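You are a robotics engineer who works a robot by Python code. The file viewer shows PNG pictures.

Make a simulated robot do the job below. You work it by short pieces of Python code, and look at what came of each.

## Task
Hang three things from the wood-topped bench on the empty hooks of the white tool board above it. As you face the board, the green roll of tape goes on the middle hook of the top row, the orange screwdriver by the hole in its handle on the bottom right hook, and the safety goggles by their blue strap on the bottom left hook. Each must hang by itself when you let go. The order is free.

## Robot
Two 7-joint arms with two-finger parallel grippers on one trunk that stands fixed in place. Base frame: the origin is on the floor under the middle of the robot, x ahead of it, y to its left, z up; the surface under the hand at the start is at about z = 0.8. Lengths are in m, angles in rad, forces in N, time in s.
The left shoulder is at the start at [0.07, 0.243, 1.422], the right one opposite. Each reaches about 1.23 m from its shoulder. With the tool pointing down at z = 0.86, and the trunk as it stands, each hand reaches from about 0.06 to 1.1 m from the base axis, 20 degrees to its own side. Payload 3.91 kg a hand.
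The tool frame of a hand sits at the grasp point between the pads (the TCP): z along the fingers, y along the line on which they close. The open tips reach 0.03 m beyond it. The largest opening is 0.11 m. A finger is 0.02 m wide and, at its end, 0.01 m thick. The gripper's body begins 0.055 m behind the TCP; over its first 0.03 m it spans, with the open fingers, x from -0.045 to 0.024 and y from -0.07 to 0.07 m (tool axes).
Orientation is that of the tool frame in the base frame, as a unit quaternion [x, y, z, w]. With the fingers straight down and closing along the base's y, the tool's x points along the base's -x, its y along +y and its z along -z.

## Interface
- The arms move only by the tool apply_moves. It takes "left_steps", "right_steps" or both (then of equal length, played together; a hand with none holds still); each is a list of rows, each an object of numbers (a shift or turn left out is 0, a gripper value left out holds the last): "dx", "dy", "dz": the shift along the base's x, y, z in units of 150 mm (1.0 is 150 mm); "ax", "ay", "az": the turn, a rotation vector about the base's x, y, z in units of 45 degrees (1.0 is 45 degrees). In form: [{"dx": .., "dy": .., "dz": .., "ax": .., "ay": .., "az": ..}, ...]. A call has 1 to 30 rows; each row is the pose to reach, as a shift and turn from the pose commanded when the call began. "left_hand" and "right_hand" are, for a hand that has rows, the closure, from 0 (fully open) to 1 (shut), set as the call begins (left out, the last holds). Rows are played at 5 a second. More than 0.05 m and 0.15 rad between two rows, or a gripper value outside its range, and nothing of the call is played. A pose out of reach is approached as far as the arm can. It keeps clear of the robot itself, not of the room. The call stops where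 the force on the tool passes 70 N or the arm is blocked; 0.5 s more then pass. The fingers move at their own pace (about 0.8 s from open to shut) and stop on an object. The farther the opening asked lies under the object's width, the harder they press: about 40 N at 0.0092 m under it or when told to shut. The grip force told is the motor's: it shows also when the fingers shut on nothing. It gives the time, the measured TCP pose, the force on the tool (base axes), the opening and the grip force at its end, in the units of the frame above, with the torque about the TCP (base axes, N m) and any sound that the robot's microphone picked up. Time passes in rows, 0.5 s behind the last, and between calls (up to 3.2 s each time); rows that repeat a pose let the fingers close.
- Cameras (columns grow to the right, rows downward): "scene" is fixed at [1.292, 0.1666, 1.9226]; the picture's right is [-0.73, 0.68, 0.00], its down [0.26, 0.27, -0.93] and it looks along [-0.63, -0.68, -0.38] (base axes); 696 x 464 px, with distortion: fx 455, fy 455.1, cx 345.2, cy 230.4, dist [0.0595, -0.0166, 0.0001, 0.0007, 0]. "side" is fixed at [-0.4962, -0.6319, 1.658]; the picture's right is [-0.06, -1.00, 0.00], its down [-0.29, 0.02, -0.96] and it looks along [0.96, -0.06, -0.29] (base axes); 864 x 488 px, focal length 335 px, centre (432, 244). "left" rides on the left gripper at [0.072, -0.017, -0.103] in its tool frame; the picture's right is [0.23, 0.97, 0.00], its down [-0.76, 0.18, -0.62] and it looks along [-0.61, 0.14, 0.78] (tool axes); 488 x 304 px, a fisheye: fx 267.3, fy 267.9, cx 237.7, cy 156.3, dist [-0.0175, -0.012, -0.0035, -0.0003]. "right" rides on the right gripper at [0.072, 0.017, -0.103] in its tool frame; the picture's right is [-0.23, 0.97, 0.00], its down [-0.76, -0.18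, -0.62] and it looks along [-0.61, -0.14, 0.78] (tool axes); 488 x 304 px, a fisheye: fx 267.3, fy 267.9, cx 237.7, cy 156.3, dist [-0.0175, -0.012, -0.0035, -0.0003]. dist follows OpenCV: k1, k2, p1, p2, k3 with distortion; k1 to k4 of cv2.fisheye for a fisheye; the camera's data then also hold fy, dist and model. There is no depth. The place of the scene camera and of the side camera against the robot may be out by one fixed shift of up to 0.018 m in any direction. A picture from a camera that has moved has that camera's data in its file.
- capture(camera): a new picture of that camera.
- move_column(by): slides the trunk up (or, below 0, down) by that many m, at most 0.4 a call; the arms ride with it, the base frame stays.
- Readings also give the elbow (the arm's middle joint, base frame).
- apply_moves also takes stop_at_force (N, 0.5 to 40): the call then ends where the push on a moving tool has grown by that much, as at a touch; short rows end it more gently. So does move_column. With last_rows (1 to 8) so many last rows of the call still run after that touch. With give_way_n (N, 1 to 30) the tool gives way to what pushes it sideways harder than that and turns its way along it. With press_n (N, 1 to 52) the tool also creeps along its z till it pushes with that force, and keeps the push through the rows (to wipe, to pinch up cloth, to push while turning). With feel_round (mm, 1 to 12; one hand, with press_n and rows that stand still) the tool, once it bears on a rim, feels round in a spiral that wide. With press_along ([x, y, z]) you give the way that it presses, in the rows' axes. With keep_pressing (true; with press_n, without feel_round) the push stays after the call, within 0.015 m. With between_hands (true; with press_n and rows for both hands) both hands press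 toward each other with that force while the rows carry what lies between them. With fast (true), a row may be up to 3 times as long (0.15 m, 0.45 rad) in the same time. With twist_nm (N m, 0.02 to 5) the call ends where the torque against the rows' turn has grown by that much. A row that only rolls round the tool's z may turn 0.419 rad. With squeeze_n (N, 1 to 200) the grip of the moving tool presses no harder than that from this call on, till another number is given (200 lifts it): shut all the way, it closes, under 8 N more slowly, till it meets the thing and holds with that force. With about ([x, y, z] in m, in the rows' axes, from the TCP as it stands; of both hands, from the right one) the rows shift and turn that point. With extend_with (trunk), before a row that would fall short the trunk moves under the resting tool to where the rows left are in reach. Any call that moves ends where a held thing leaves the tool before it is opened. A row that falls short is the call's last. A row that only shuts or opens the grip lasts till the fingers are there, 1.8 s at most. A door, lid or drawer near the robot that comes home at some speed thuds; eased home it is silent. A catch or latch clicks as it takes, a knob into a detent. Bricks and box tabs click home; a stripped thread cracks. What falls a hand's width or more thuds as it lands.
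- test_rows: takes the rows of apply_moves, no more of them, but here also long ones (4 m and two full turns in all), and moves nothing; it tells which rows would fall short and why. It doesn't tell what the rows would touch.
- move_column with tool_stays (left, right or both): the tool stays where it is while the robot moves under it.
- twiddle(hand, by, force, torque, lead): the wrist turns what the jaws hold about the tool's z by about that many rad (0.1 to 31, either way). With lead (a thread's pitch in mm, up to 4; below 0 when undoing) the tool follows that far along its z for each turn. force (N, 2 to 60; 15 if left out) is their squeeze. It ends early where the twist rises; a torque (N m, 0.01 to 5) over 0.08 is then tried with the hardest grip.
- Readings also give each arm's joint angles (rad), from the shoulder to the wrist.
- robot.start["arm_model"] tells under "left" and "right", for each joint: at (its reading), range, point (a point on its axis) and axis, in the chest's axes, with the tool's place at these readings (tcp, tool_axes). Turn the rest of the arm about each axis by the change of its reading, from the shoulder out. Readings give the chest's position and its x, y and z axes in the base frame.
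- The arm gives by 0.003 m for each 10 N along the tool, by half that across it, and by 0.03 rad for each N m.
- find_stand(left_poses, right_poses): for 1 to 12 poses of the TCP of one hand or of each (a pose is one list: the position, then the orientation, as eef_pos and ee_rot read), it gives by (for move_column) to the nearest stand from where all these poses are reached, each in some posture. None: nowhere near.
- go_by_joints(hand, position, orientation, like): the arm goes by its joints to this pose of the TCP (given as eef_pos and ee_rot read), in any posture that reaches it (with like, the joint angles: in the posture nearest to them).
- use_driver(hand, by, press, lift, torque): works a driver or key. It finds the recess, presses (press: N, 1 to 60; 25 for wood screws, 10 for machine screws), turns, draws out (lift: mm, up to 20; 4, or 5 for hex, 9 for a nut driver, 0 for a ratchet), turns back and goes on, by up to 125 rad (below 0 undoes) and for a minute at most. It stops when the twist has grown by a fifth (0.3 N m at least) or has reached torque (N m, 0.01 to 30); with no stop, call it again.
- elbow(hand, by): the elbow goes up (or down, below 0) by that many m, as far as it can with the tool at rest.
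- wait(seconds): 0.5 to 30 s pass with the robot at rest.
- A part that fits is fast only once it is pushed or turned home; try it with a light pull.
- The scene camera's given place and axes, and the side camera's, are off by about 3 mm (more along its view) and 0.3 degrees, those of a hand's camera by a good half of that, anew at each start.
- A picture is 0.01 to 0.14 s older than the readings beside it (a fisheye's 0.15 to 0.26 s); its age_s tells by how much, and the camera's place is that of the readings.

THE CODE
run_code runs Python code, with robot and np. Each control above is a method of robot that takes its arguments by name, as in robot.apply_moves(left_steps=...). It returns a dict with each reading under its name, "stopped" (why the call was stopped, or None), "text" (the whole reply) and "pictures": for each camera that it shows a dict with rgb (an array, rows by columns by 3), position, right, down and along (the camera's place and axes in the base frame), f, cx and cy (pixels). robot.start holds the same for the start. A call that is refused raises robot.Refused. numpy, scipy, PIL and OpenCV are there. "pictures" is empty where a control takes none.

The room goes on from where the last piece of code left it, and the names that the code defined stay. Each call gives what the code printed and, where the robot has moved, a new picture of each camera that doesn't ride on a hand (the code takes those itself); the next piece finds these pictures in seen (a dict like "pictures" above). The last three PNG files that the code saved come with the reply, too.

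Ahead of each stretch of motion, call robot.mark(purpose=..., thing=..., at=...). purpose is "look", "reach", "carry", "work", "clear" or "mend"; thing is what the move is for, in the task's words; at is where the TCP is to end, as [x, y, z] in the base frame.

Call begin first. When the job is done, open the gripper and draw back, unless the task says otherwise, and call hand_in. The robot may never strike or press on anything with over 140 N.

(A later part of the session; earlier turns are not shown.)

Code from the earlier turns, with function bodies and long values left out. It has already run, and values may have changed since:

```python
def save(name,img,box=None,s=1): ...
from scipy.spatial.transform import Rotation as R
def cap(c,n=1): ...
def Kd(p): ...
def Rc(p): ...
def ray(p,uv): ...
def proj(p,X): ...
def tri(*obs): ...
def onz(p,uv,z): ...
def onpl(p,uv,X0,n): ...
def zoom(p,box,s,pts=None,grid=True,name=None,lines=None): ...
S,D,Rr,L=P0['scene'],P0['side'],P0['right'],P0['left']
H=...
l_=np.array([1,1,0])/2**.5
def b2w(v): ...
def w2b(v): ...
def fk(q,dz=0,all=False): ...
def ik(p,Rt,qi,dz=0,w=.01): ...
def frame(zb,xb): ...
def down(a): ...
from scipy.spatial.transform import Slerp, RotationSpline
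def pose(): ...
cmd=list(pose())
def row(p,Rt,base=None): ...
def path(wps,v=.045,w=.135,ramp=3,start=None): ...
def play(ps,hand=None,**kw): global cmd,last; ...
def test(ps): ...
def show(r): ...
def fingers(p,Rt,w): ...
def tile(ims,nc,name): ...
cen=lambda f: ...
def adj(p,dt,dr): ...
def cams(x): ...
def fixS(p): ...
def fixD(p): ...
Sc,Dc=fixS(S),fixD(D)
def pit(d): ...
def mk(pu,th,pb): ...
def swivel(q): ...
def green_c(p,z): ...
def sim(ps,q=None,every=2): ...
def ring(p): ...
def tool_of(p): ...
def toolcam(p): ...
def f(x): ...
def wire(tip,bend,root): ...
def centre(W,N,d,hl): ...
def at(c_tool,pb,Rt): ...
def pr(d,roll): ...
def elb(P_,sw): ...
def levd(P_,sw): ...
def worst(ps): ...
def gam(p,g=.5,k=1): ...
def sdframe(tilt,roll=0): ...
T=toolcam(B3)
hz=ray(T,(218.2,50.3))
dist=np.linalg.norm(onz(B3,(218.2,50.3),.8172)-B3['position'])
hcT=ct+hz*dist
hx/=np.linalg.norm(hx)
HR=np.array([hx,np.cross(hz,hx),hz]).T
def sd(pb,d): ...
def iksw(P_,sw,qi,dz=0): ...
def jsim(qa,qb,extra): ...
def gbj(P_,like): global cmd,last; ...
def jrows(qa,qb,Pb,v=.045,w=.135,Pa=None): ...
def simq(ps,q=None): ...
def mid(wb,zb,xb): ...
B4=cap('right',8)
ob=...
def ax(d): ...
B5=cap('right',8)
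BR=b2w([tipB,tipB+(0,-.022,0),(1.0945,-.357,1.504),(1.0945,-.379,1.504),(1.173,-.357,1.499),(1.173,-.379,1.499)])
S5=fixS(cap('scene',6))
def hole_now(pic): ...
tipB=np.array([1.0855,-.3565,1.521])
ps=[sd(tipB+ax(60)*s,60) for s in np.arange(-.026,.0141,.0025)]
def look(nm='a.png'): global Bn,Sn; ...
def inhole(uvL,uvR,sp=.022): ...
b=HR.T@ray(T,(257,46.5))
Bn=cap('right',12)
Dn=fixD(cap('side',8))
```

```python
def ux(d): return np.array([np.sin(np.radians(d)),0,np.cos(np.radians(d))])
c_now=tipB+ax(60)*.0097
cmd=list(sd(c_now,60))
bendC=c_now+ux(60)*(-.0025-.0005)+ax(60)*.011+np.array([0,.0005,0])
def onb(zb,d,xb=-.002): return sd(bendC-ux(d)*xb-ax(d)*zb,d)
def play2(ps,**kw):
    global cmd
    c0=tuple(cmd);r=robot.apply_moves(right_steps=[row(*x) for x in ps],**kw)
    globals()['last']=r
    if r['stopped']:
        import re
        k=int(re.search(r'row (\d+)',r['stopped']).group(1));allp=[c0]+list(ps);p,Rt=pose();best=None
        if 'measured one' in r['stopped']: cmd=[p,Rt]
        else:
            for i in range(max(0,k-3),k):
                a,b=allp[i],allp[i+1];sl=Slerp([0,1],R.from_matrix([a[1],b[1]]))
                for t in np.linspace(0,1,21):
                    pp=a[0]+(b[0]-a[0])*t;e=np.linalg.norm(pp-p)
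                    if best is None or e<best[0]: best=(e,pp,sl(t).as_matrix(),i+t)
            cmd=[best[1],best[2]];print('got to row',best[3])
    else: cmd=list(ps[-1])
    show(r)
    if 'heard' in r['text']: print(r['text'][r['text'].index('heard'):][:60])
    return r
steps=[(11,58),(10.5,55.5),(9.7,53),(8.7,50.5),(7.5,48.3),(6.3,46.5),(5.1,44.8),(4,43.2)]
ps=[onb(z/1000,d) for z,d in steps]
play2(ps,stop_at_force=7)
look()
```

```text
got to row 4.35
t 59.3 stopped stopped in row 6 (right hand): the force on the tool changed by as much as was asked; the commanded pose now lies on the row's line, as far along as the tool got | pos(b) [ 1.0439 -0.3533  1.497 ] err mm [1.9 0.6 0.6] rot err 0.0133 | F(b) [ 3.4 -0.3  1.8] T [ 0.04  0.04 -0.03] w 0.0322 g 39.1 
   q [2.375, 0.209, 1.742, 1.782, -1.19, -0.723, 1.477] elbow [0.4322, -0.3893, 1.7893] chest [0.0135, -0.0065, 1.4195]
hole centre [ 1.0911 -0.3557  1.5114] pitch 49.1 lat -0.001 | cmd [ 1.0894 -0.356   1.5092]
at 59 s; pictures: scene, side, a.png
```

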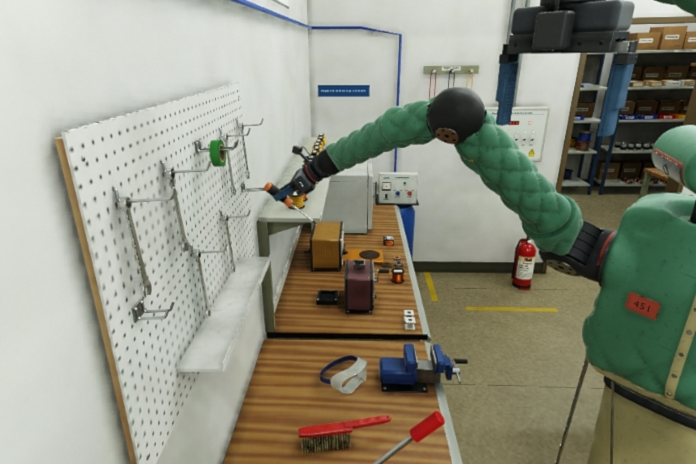

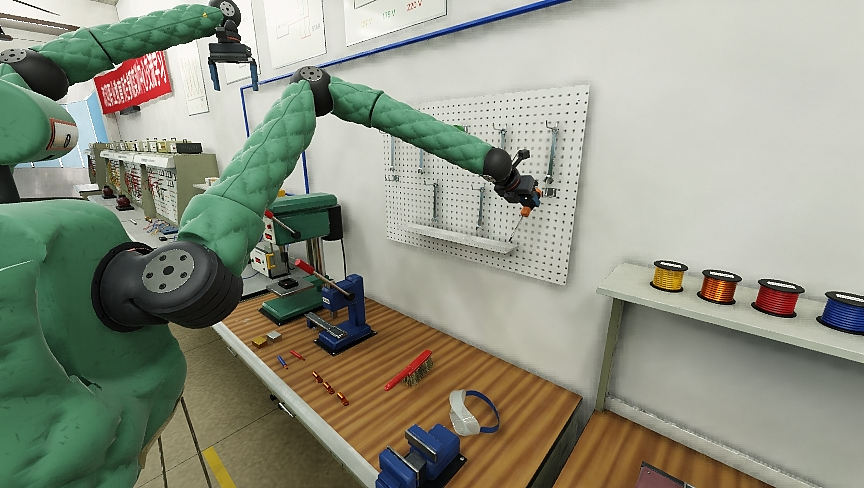

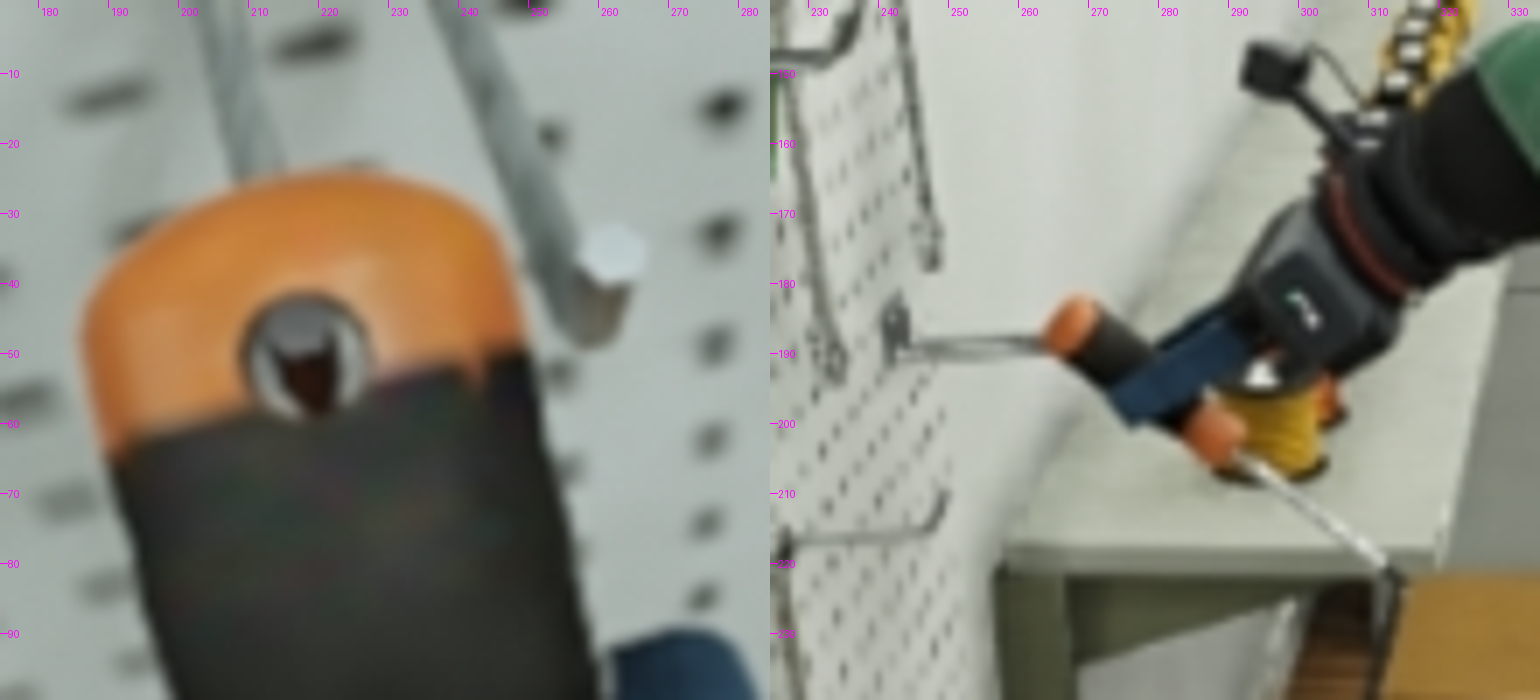

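```python
def rp(uv,y=.0219):
    b=HR.T@ray(T,uv);return ((b/b[1]*y-[0,0,dist])*1000).round(1)
print(rp((262,35.8)),rp((258.5,45.5)))
bendC=bendC+ux(49)*.0008
steps=[(8.2,49),(7.8,48),(7.3,47),(6.7,46),(6.1,45),(5.5,44),(4.9,43),(4.3,42),(4.3,42),(4.3,42)]
ps=[onb(z/1000,d) for z,d in steps]
r=play2(ps,stop_at_force=9,twist_nm=.18)
look()
```

```text
[  2.3  21.9 -12. ] [-2.3 21.9  6.2]
got to row 4.0
t 61.5 stopped stopped in row 7 (right hand): the force on the tool changed by as much as was asked; the commanded pose now lies on the row's line, as far along as the tool got | pos(b) [ 1.0421 -0.3532  1.4942] err mm [-2.1  0.8  1.8] rot err 0.0487 | F(b) [-0.3  0.3  1.4] T [0.02 0.13 0.  ] w 0.0319 g 39.3 
   q [2.349, 0.208, 1.744, 1.817, -0.988, -0.759, 1.337] elbow [0.4459, -0.3923, 1.7831] chest [0.0136, -0.005, 1.4201]
hole centre [ 1.0898 -0.3539  1.5139] pitch 43.3 lat -0.003 | cmd [ 1.0906 -0.356   1.5083]
at 62 s; pictures: scene, side, a.png
```

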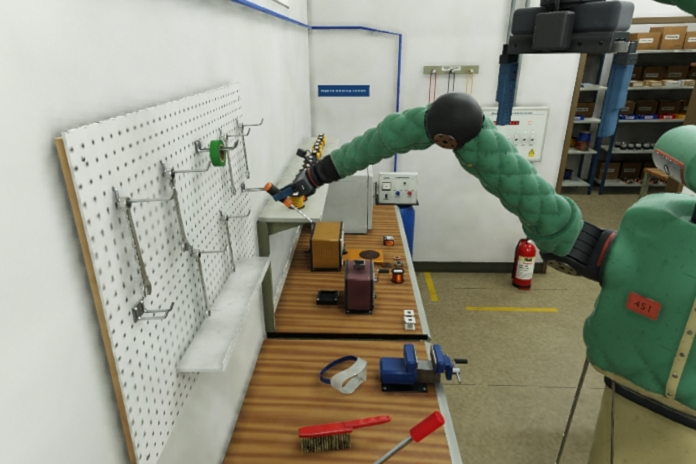

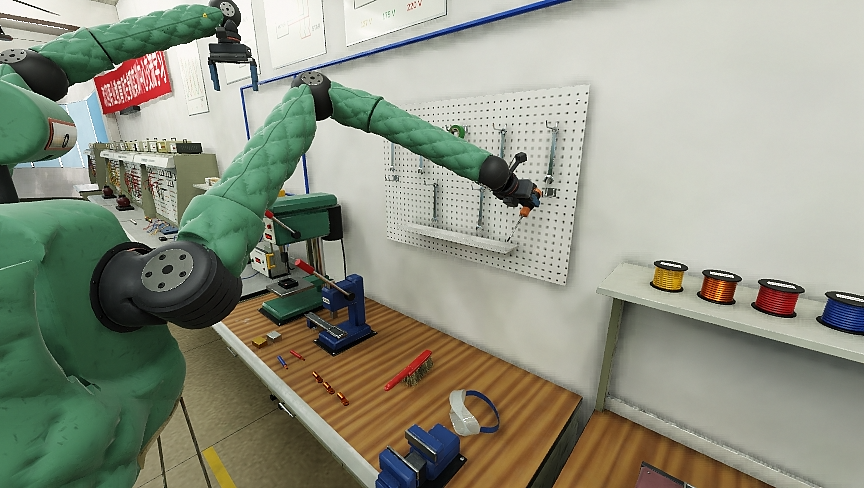

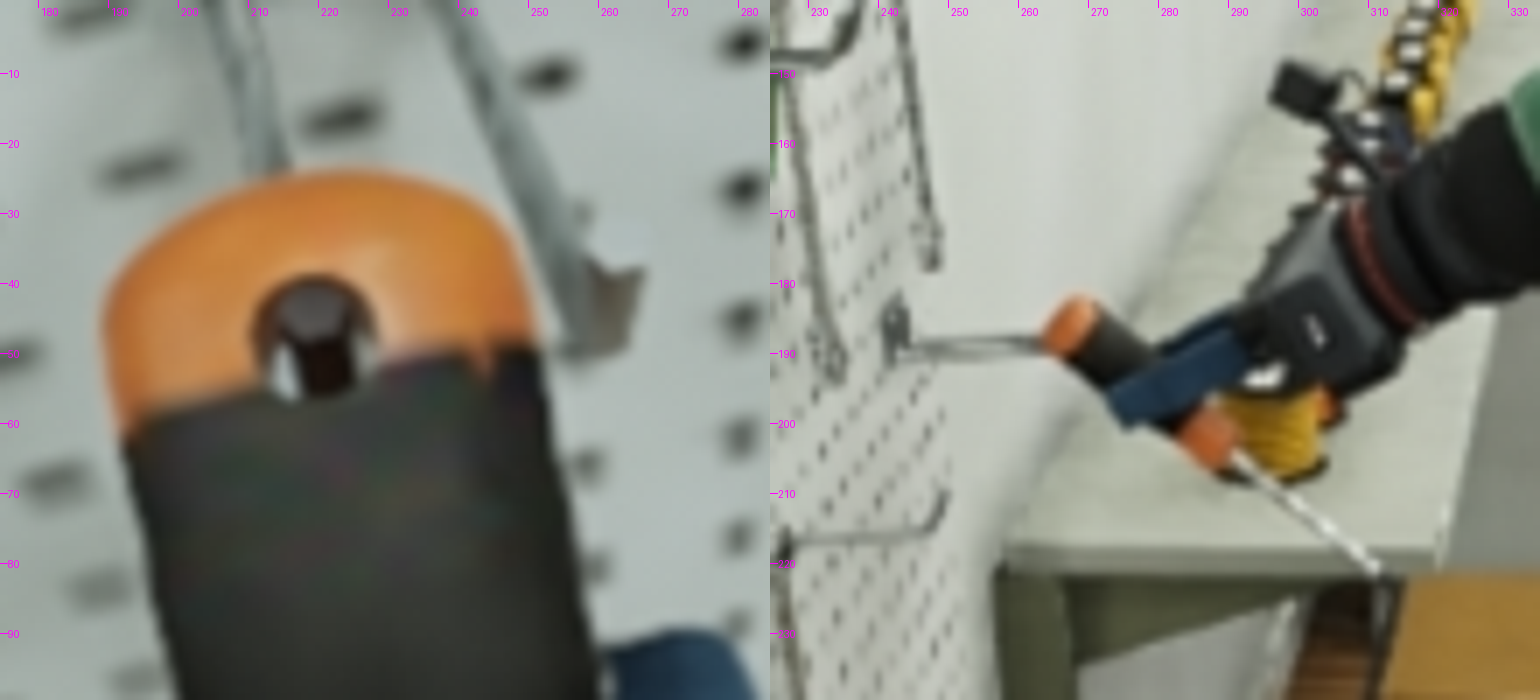

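```python
HR0,hcT0=HR.copy(),hcT.copy()
def setslip(dg):
    global HR,hcT,hz,hx
    M=R.from_euler('y',-dg,degrees=True).as_matrix();pv=np.array([.003,0,.021])
    HR=M@HR0;hcT=pv+M@(hcT0-pv);hz=HR[:,2];hx=HR[:,0]
    print('near mouth px',proj(T,hcT-hz*.016),'far',proj(T,hcT+hz*.016))
setslip(5);hole_now(Bn)
cmd=list(tool_of(Bn))
def rel(dp_hole,rv_hole,base=None):
    b=base or cmd;Hw=b[1]@HR;c=b[0]+b[1]@hcT
    Rn=R.from_rotvec(Hw@np.radians(rv_hole)).as_matrix()@b[1]
    return (c+Hw@np.array(dp_hole)/1000-Rn@hcT,Rn)
ps=[rel((0,0,0),(0,-1.5,0)),rel((0,0,.3),(0,-3,0))]+[rel((0,0,s),(0,-3,0)) for s in np.arange(1,9.1,.8)]
a=w2b(ps[-1][1]@hz);print(np.degrees(np.arctan2(-a[2],a[0])))
r=play2(ps,stop_at_force=4)
look()
```

```text
near mouth px [218.5109  47.8291] far [219.5045  52.7725]
hole centre [ 1.0919 -0.3543  1.5116] pitch 48.3 lat -0.002 | cmd [ 1.0926 -0.3564  1.5059]
51.288993506255444
got to row 1.0
t 62.9 stopped stopped in row 4 (right hand): the force on the tool changed by as much as was asked; the commanded pose now lies on the row's line, as far along as the tool got | pos(b) [ 1.0427 -0.3526  1.4965] err mm [-1.  -0.7 -0.6] rot err 0.017 | F(b) [-1.2  0.8 -3.1] T [-0.01  0.06 -0.03] w 0.0319 g 38.5 
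   q [2.361, 0.208, 1.744, 1.803, -1.068, -0.738, 1.389] elbow [0.4436, -0.3877, 1.7863] chest [0.0138, -0.0054, 1.4201]
hole centre [ 1.0935 -0.3561  1.5097] pitch 50.6 lat -0.004 | cmd [ 1.0919 -0.3543  1.5116]
at 63 s; pictures: scene, side, a.png
```

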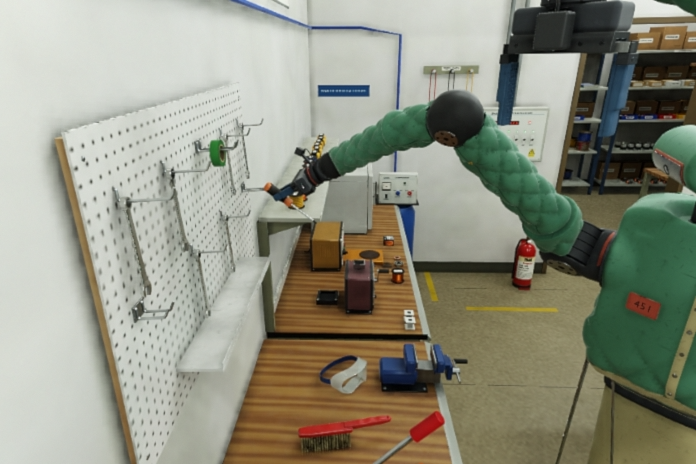

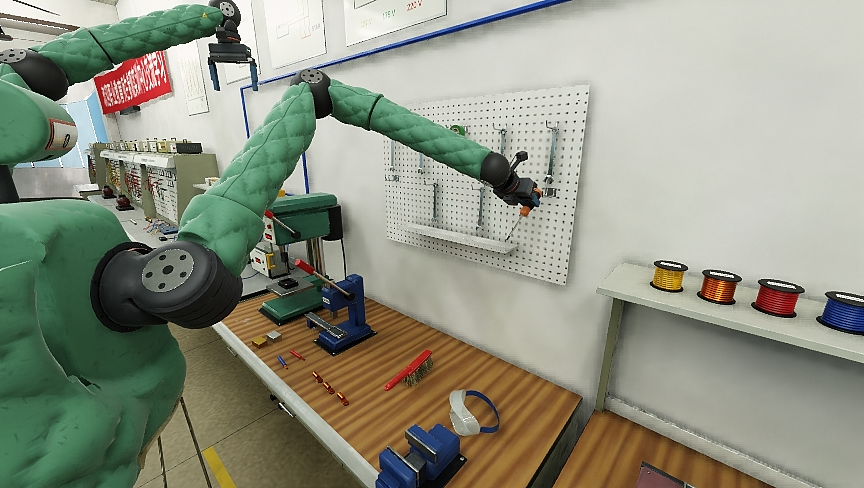

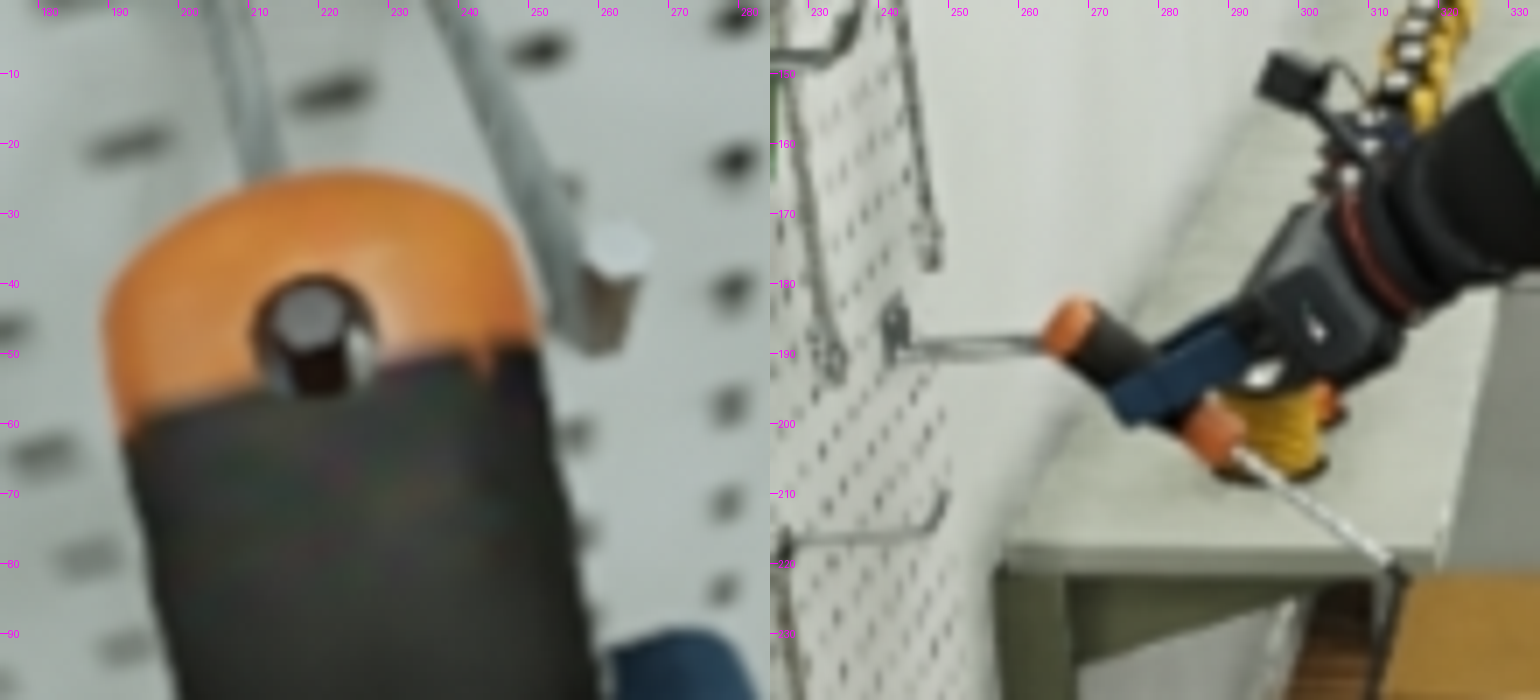

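```python
cmd=list(tool_of(Bn))
F0w=b2w((.1,0,-.6))
def fh(r):
    Hw=cmd[1]@HR;F=np.array(r['right_ft_force'])-F0w;Tq=np.array(r['right_torque'])-np.cross(cmd[1]@hcT,F)
    print('F hole',(Hw.T@F).round(1),'T hole',(Hw.T@Tq).round(3)); print([l for l in r['text'].split('\n') if 'mean' in l])
ps=[rel((-.4,0,s),(0,0,0)) for s in (.8,1.6,2.3,3,3,3)]
r=play2(ps);fh(r)
look();zoom(gam(Bn,.8),(195,20,275,70),14,name='b.png')
```

```text
t 64.1 stopped None | pos(b) [ 1.0428 -0.3526  1.496 ] err mm [-3.9  1.   2.7] rot err 0.0085 | F(b) [-3.   0.3  1.3] T [-0.01 -0.16 -0.02] w 0.0319 g 38.8 
   q [2.356, 0.209, 1.745, 1.803, -1.052, -0.74, 1.381] elbow [0.4417, -0.3911, 1.7836] chest [0.0125, -0.0035, 1.4205]
F hole [-1.2 -0.3 -3.4] T hole [-0.02   0.021  0.017]
['left_mean force: [0.07, -0.09, 0.64]', 'right_mean force: [-2.26, 1.98, 1.27]']
hole centre [ 1.0926 -0.3557  1.5123] pitch 50.1 lat -0.003 | cmd [ 1.0951 -0.3561  1.5071]
at 64 s; pictures: scene, side, a.png, b.png
```

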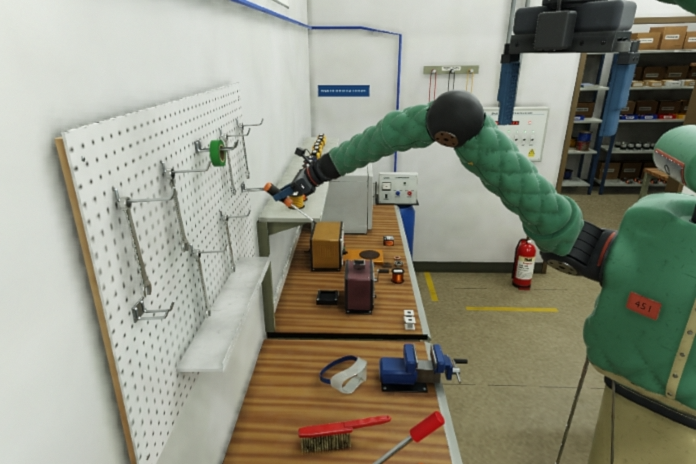

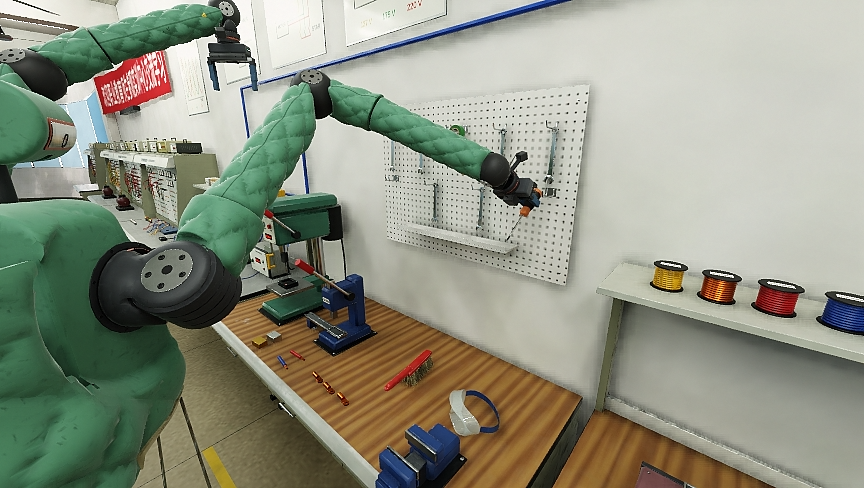

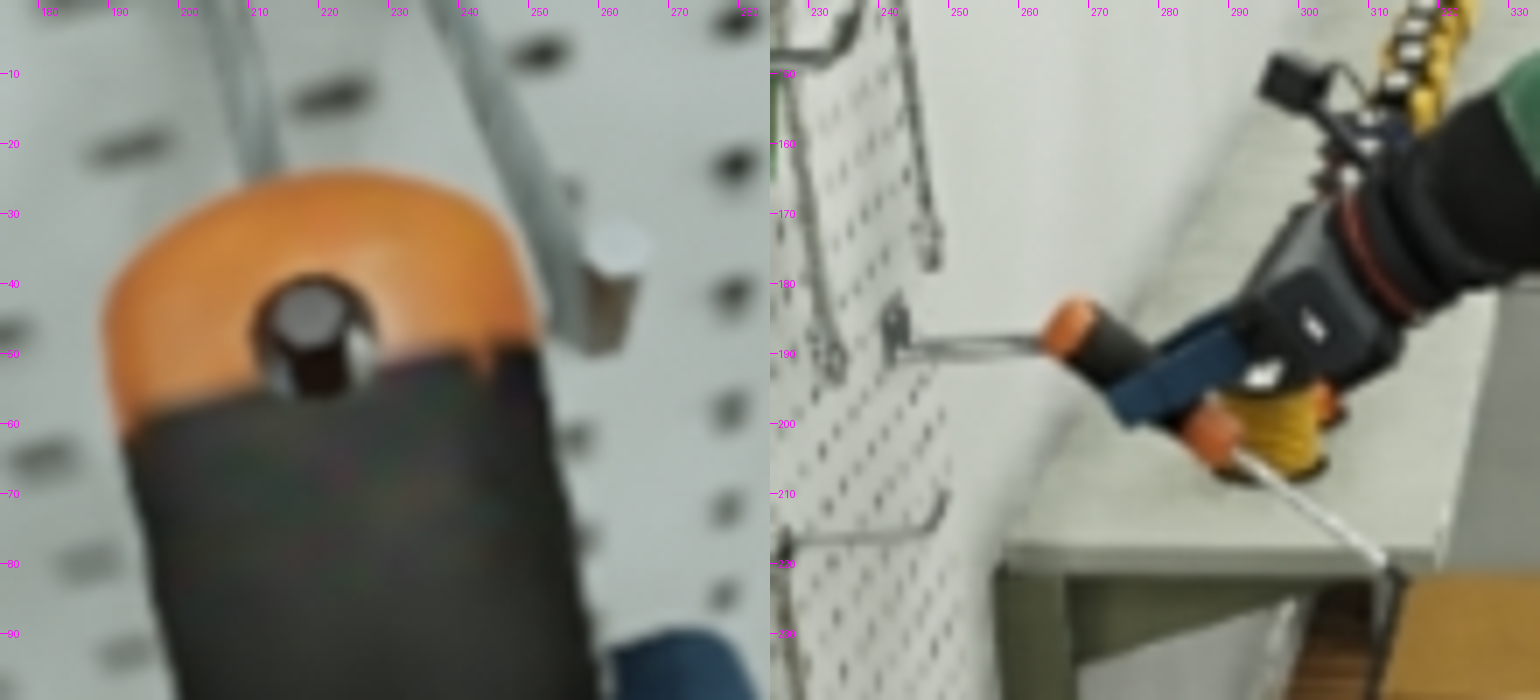

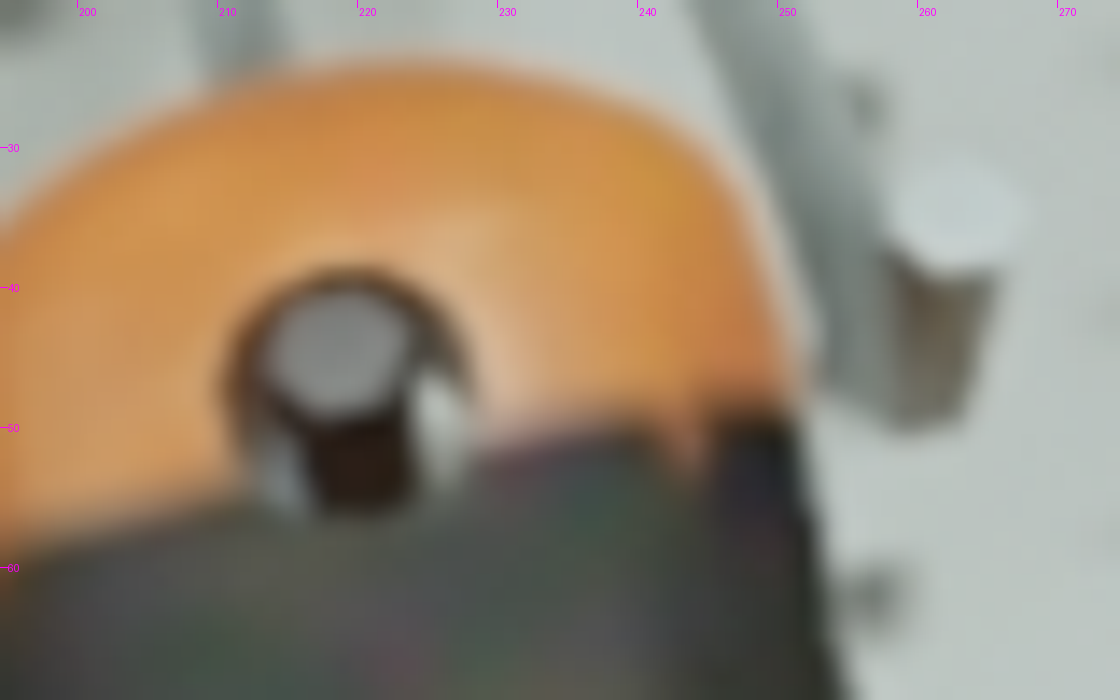

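```python
Bp=Bn
mk('work','orange screwdriver',(1.043,-.35,1.496))
ps=[rel((0,0,-1.5),(0,0,0)),rel((0,-1.2,-2.2),(0,0,0)),rel((0,-2.4,-2.2),(0,0,0))]+[rel((0,-3.6,-2.2),(0,0,0))]*3
r=play2(ps);fh(r)
look();tile([zoom(gam(Bp,.8),(195,20,275,70),11),zoom(gam(Bn,.8),(195,20,275,70),11)],1,'b.png')
```

```text
t 65.4 stopped None | pos(b) [ 1.0419 -0.3521  1.4975] err mm [-3.5 -2.1  2.4] rot err 0.007 | F(b) [ 2.2 -5.6  0.5] T [ 0.14  0.01 -0.21] w 0.0319 g 38.7 
   q [2.365, 0.202, 1.747, 1.806, -1.073, -0.737, 1.4] elbow [0.4401, -0.3838, 1.7873] chest [0.0124, -0.0068, 1.4199]
F hole [2.4 5.6 0.5] T hole [ 0.086 -0.039  0.   ]
['left_mean force: [-0.43, -0.03, 0.43]', 'right_mean force: [-2.03, -5.06, 0.08]']
hole centre [ 1.0924 -0.3534  1.5104] pitch 50.6 lat 0.0 | cmd [ 1.0938 -0.3525  1.5088]
at 65 s; pictures: scene, side, a.png, b.png
```

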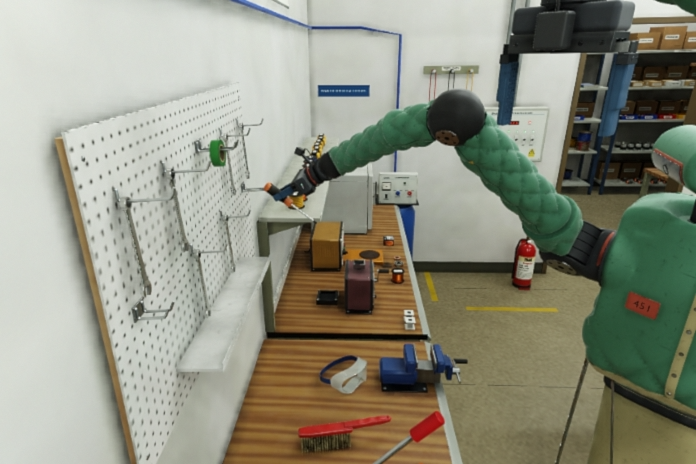

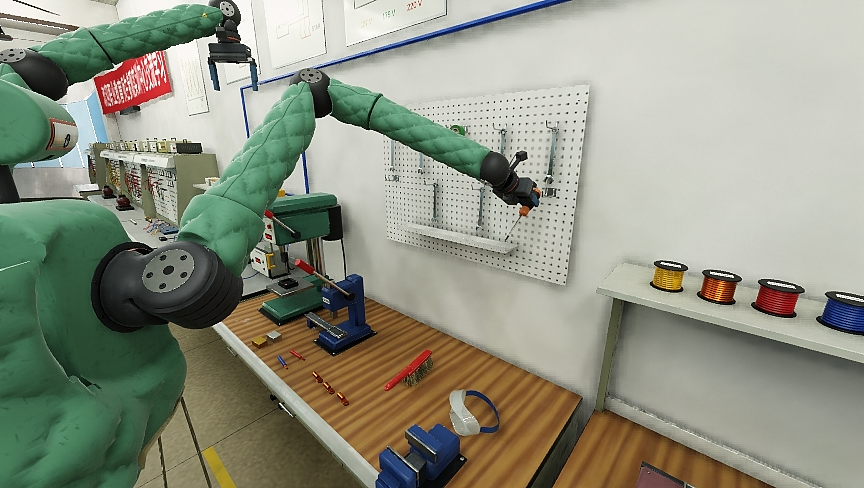

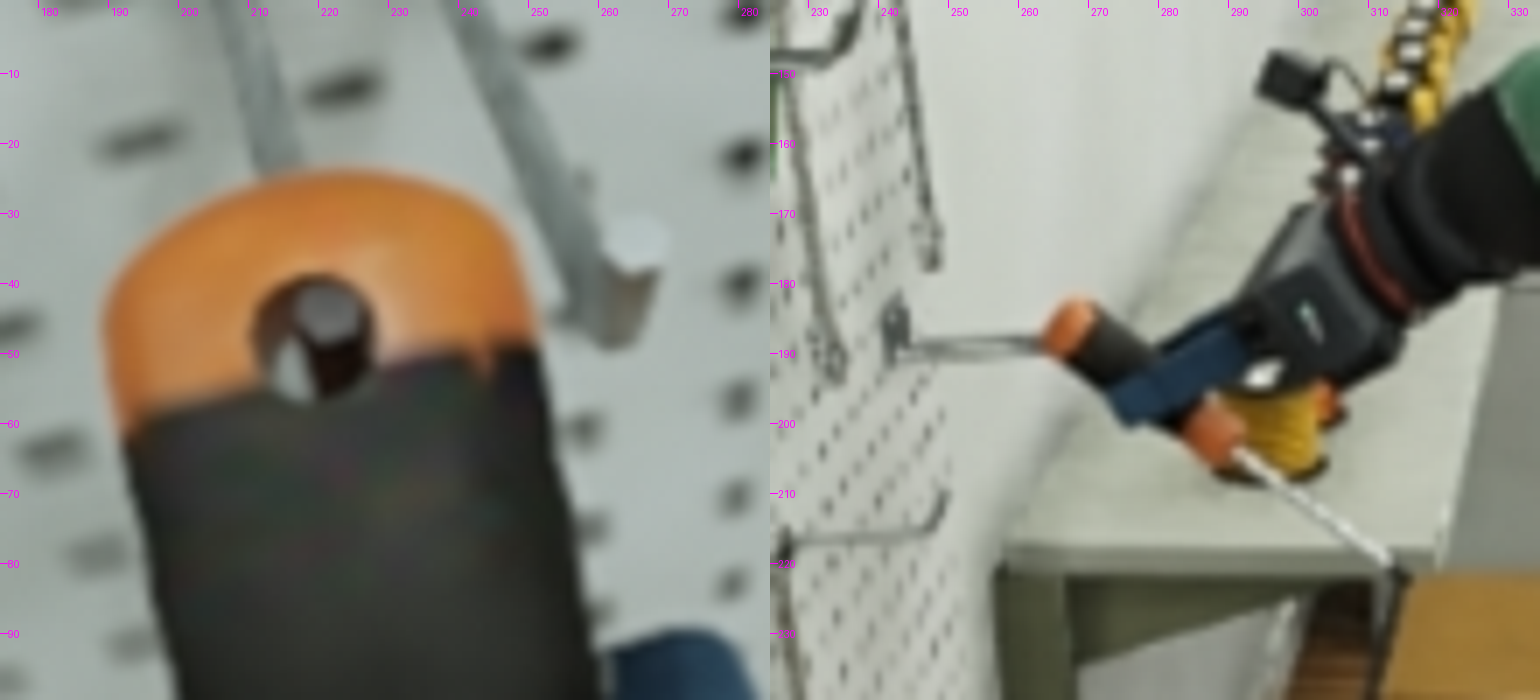

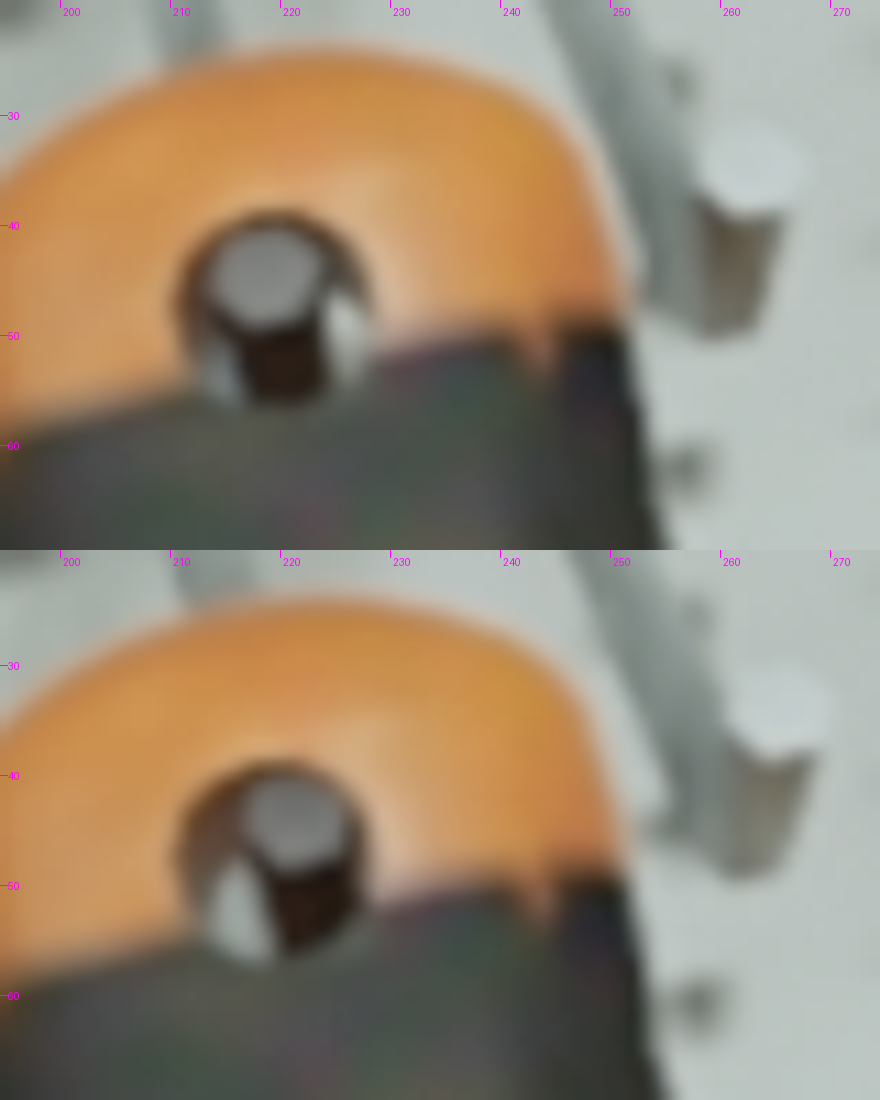

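```python
ps=[rel((0,1.8,0),(0,-1,0)),rel((0,3.5,.5),(0,-2.5,0)),rel((0,3.5,2),(0,-2.5,0)),rel((0,3.5,3.4),(0,-2.5,0))]+[rel((0,3.5,4.8),(0,-2.5,0))]*3
r=play2(ps);fh(r)
look();tile([zoom(gam(Bp,.8),(195,20,275,70),11),zoom(gam(Bn,.8),(195,20,275,70),11)],1,'b.png')
```

```text
t 66.9 stopped None | pos(b) [ 1.0431 -0.3526  1.4972] err mm [-4.8  0.9  3.7] rot err 0.0116 | F(b) [-6.1  2.4  3.3] T [-0.01 -0.22  0.12] w 0.0319 g 38.8 
   q [2.372, 0.215, 1.747, 1.785, -1.143, -0.731, 1.442] elbow [0.4394, -0.3908, 1.7896] chest [0.0121, -0.0035, 1.4204]
F hole [-2.6 -2.4 -6.8] T hole [ 0.035 -0.044  0.004]
['left_mean force: [-0.08, 0.38, 0.07]', 'right_mean force: [-1.58, 5.98, 2.96]']
hole centre [ 1.0923 -0.3555  1.51  ] pitch 52.5 lat 0.006 | cmd [ 1.0968 -0.356   1.5051]
at 67 s; pictures: scene, side, a.png, b.png
```

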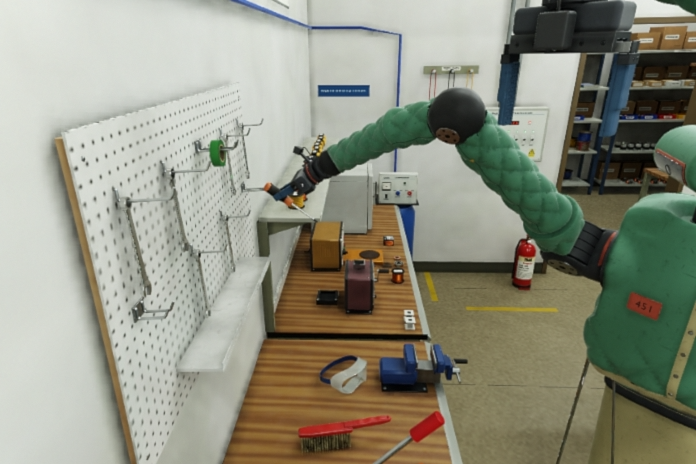

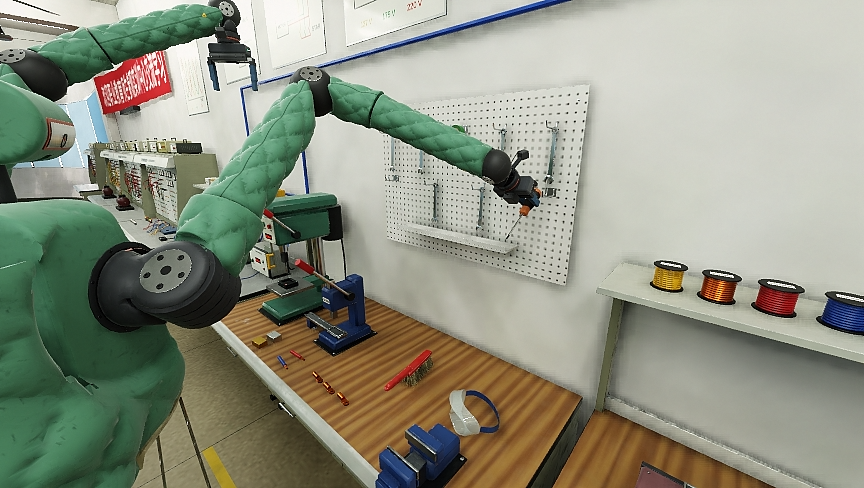

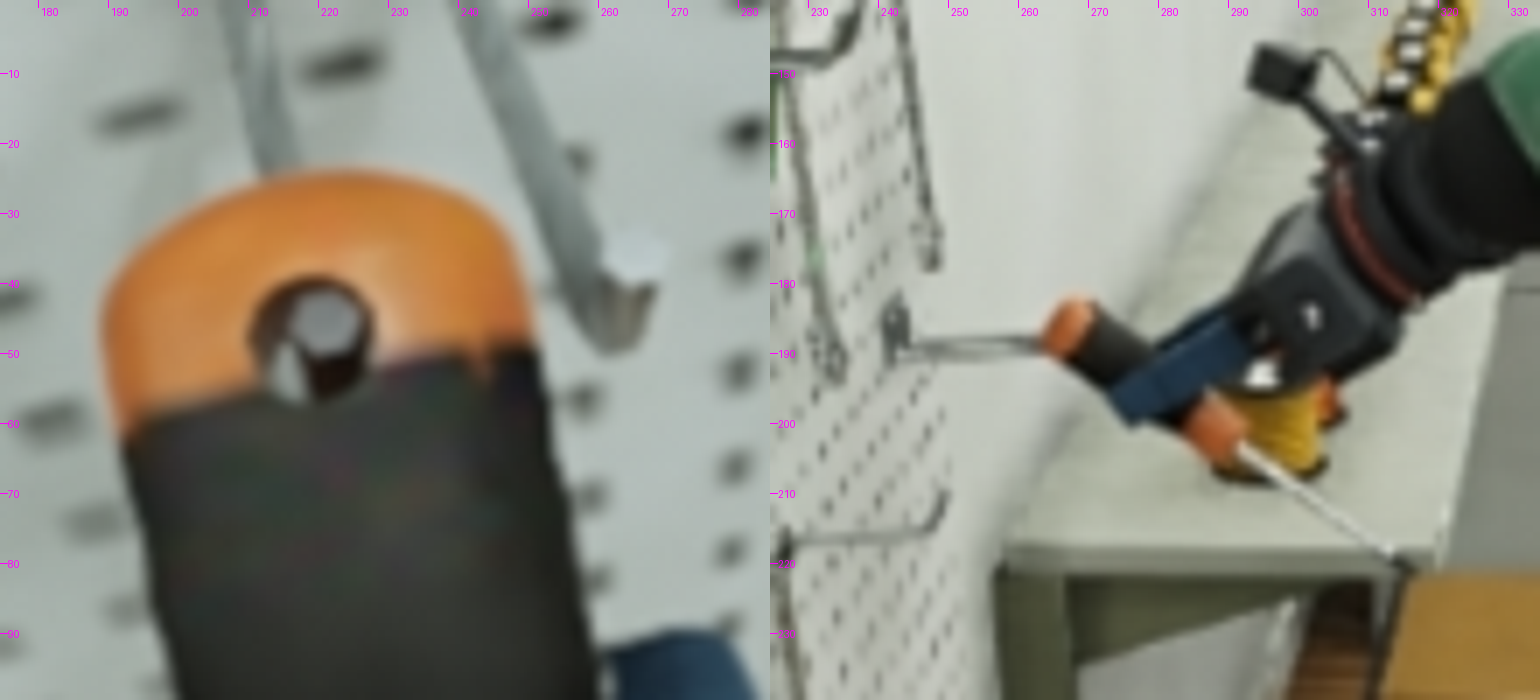

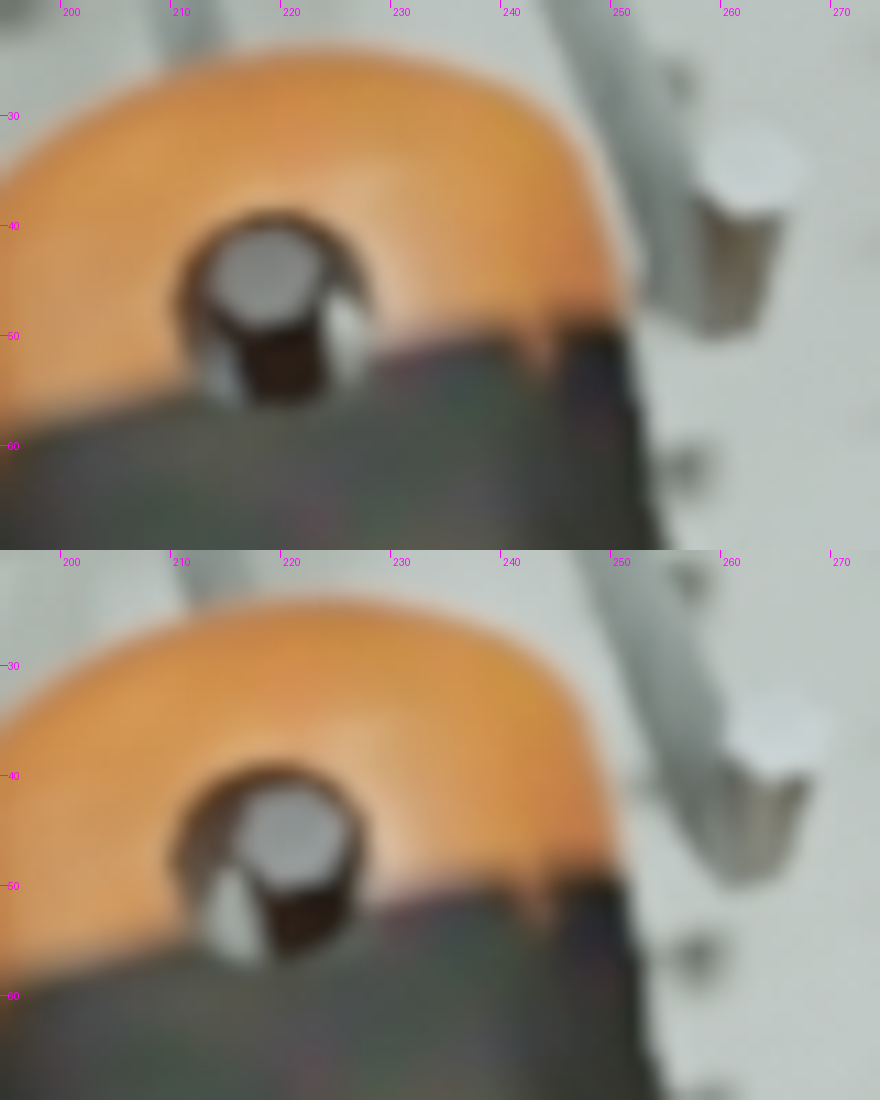

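```python
Bp=Bn
c0=w2b(cmd[0]+cmd[1]@hcT);R0=cmd[1].copy();d0=53.0
def centre_of(zb,d): return ux(d)*.0025-ax(d)*zb/1000
pre=.0045
bend_c=c0-centre_of(8.3,d0)-ax(d0)*pre-ux(d0)*.001+np.array([0,.0005,0])
def wig(zb,d,roll,pre=pre):
    Rn=R.from_rotvec(l_*np.radians(d-d0)).as_matrix()@R0
    Rn=R.from_rotvec(Rn@hz*np.radians(roll)).as_matrix()@Rn
    return at(hcT,bend_c+centre_of(zb,d)+ax(d)*pre,Rn)
N=16;ps=[]
for i in range(1,N+1):
    t=i/N;zb=8.3-3*t;d=33+2*zb+3.4*max(0,1-4*t)
    ps.append(wig(zb,d,9*np.sin(2*np.pi*2*t)))
ps+=[ps[-1]]*2
r=play2(ps,stop_at_force=14);fh(r)
look();tile([zoom(gam(Bp,.8),(195,15,275,65),11),zoom(gam(Bn,.8),(195,15,275,65),11)],1,'b.png')
```

```text
got to row 15.85
t 71.2 stopped stopped in row 18 (right hand): the force on the tool changed by as much as was asked; the commanded pose now lies on the row's line, as far along as the tool got | pos(b) [ 1.0447 -0.3528  1.4902] err mm [-6.3  0.9  7.3] rot err 0.0075 | F(b) [-2.3  0.8  2.8] T [0.03 0.11 0.09] w 0.0318 g 38.8 
   q [2.293, 0.209, 1.731, 1.838, -0.831, -0.829, 1.257] elbow [0.4665, -0.3887, 1.7606] chest [0.0131, -0.0034, 1.42]
F hole [ 0.8 -0.8 -4.1] T hole [ 0.078 -0.318 -0.005]
['left_mean force: [0.04, 0.5, 0.02]', 'right_mean force: [-4.31, 5.34, 11.4]']
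hole centre [ 1.0921 -0.3553  1.5087] pitch 43.6 lat -0.004 | cmd [ 1.0974 -0.3555  1.5024]
at 71 s; pictures: scene, side, a.png, b.png
```

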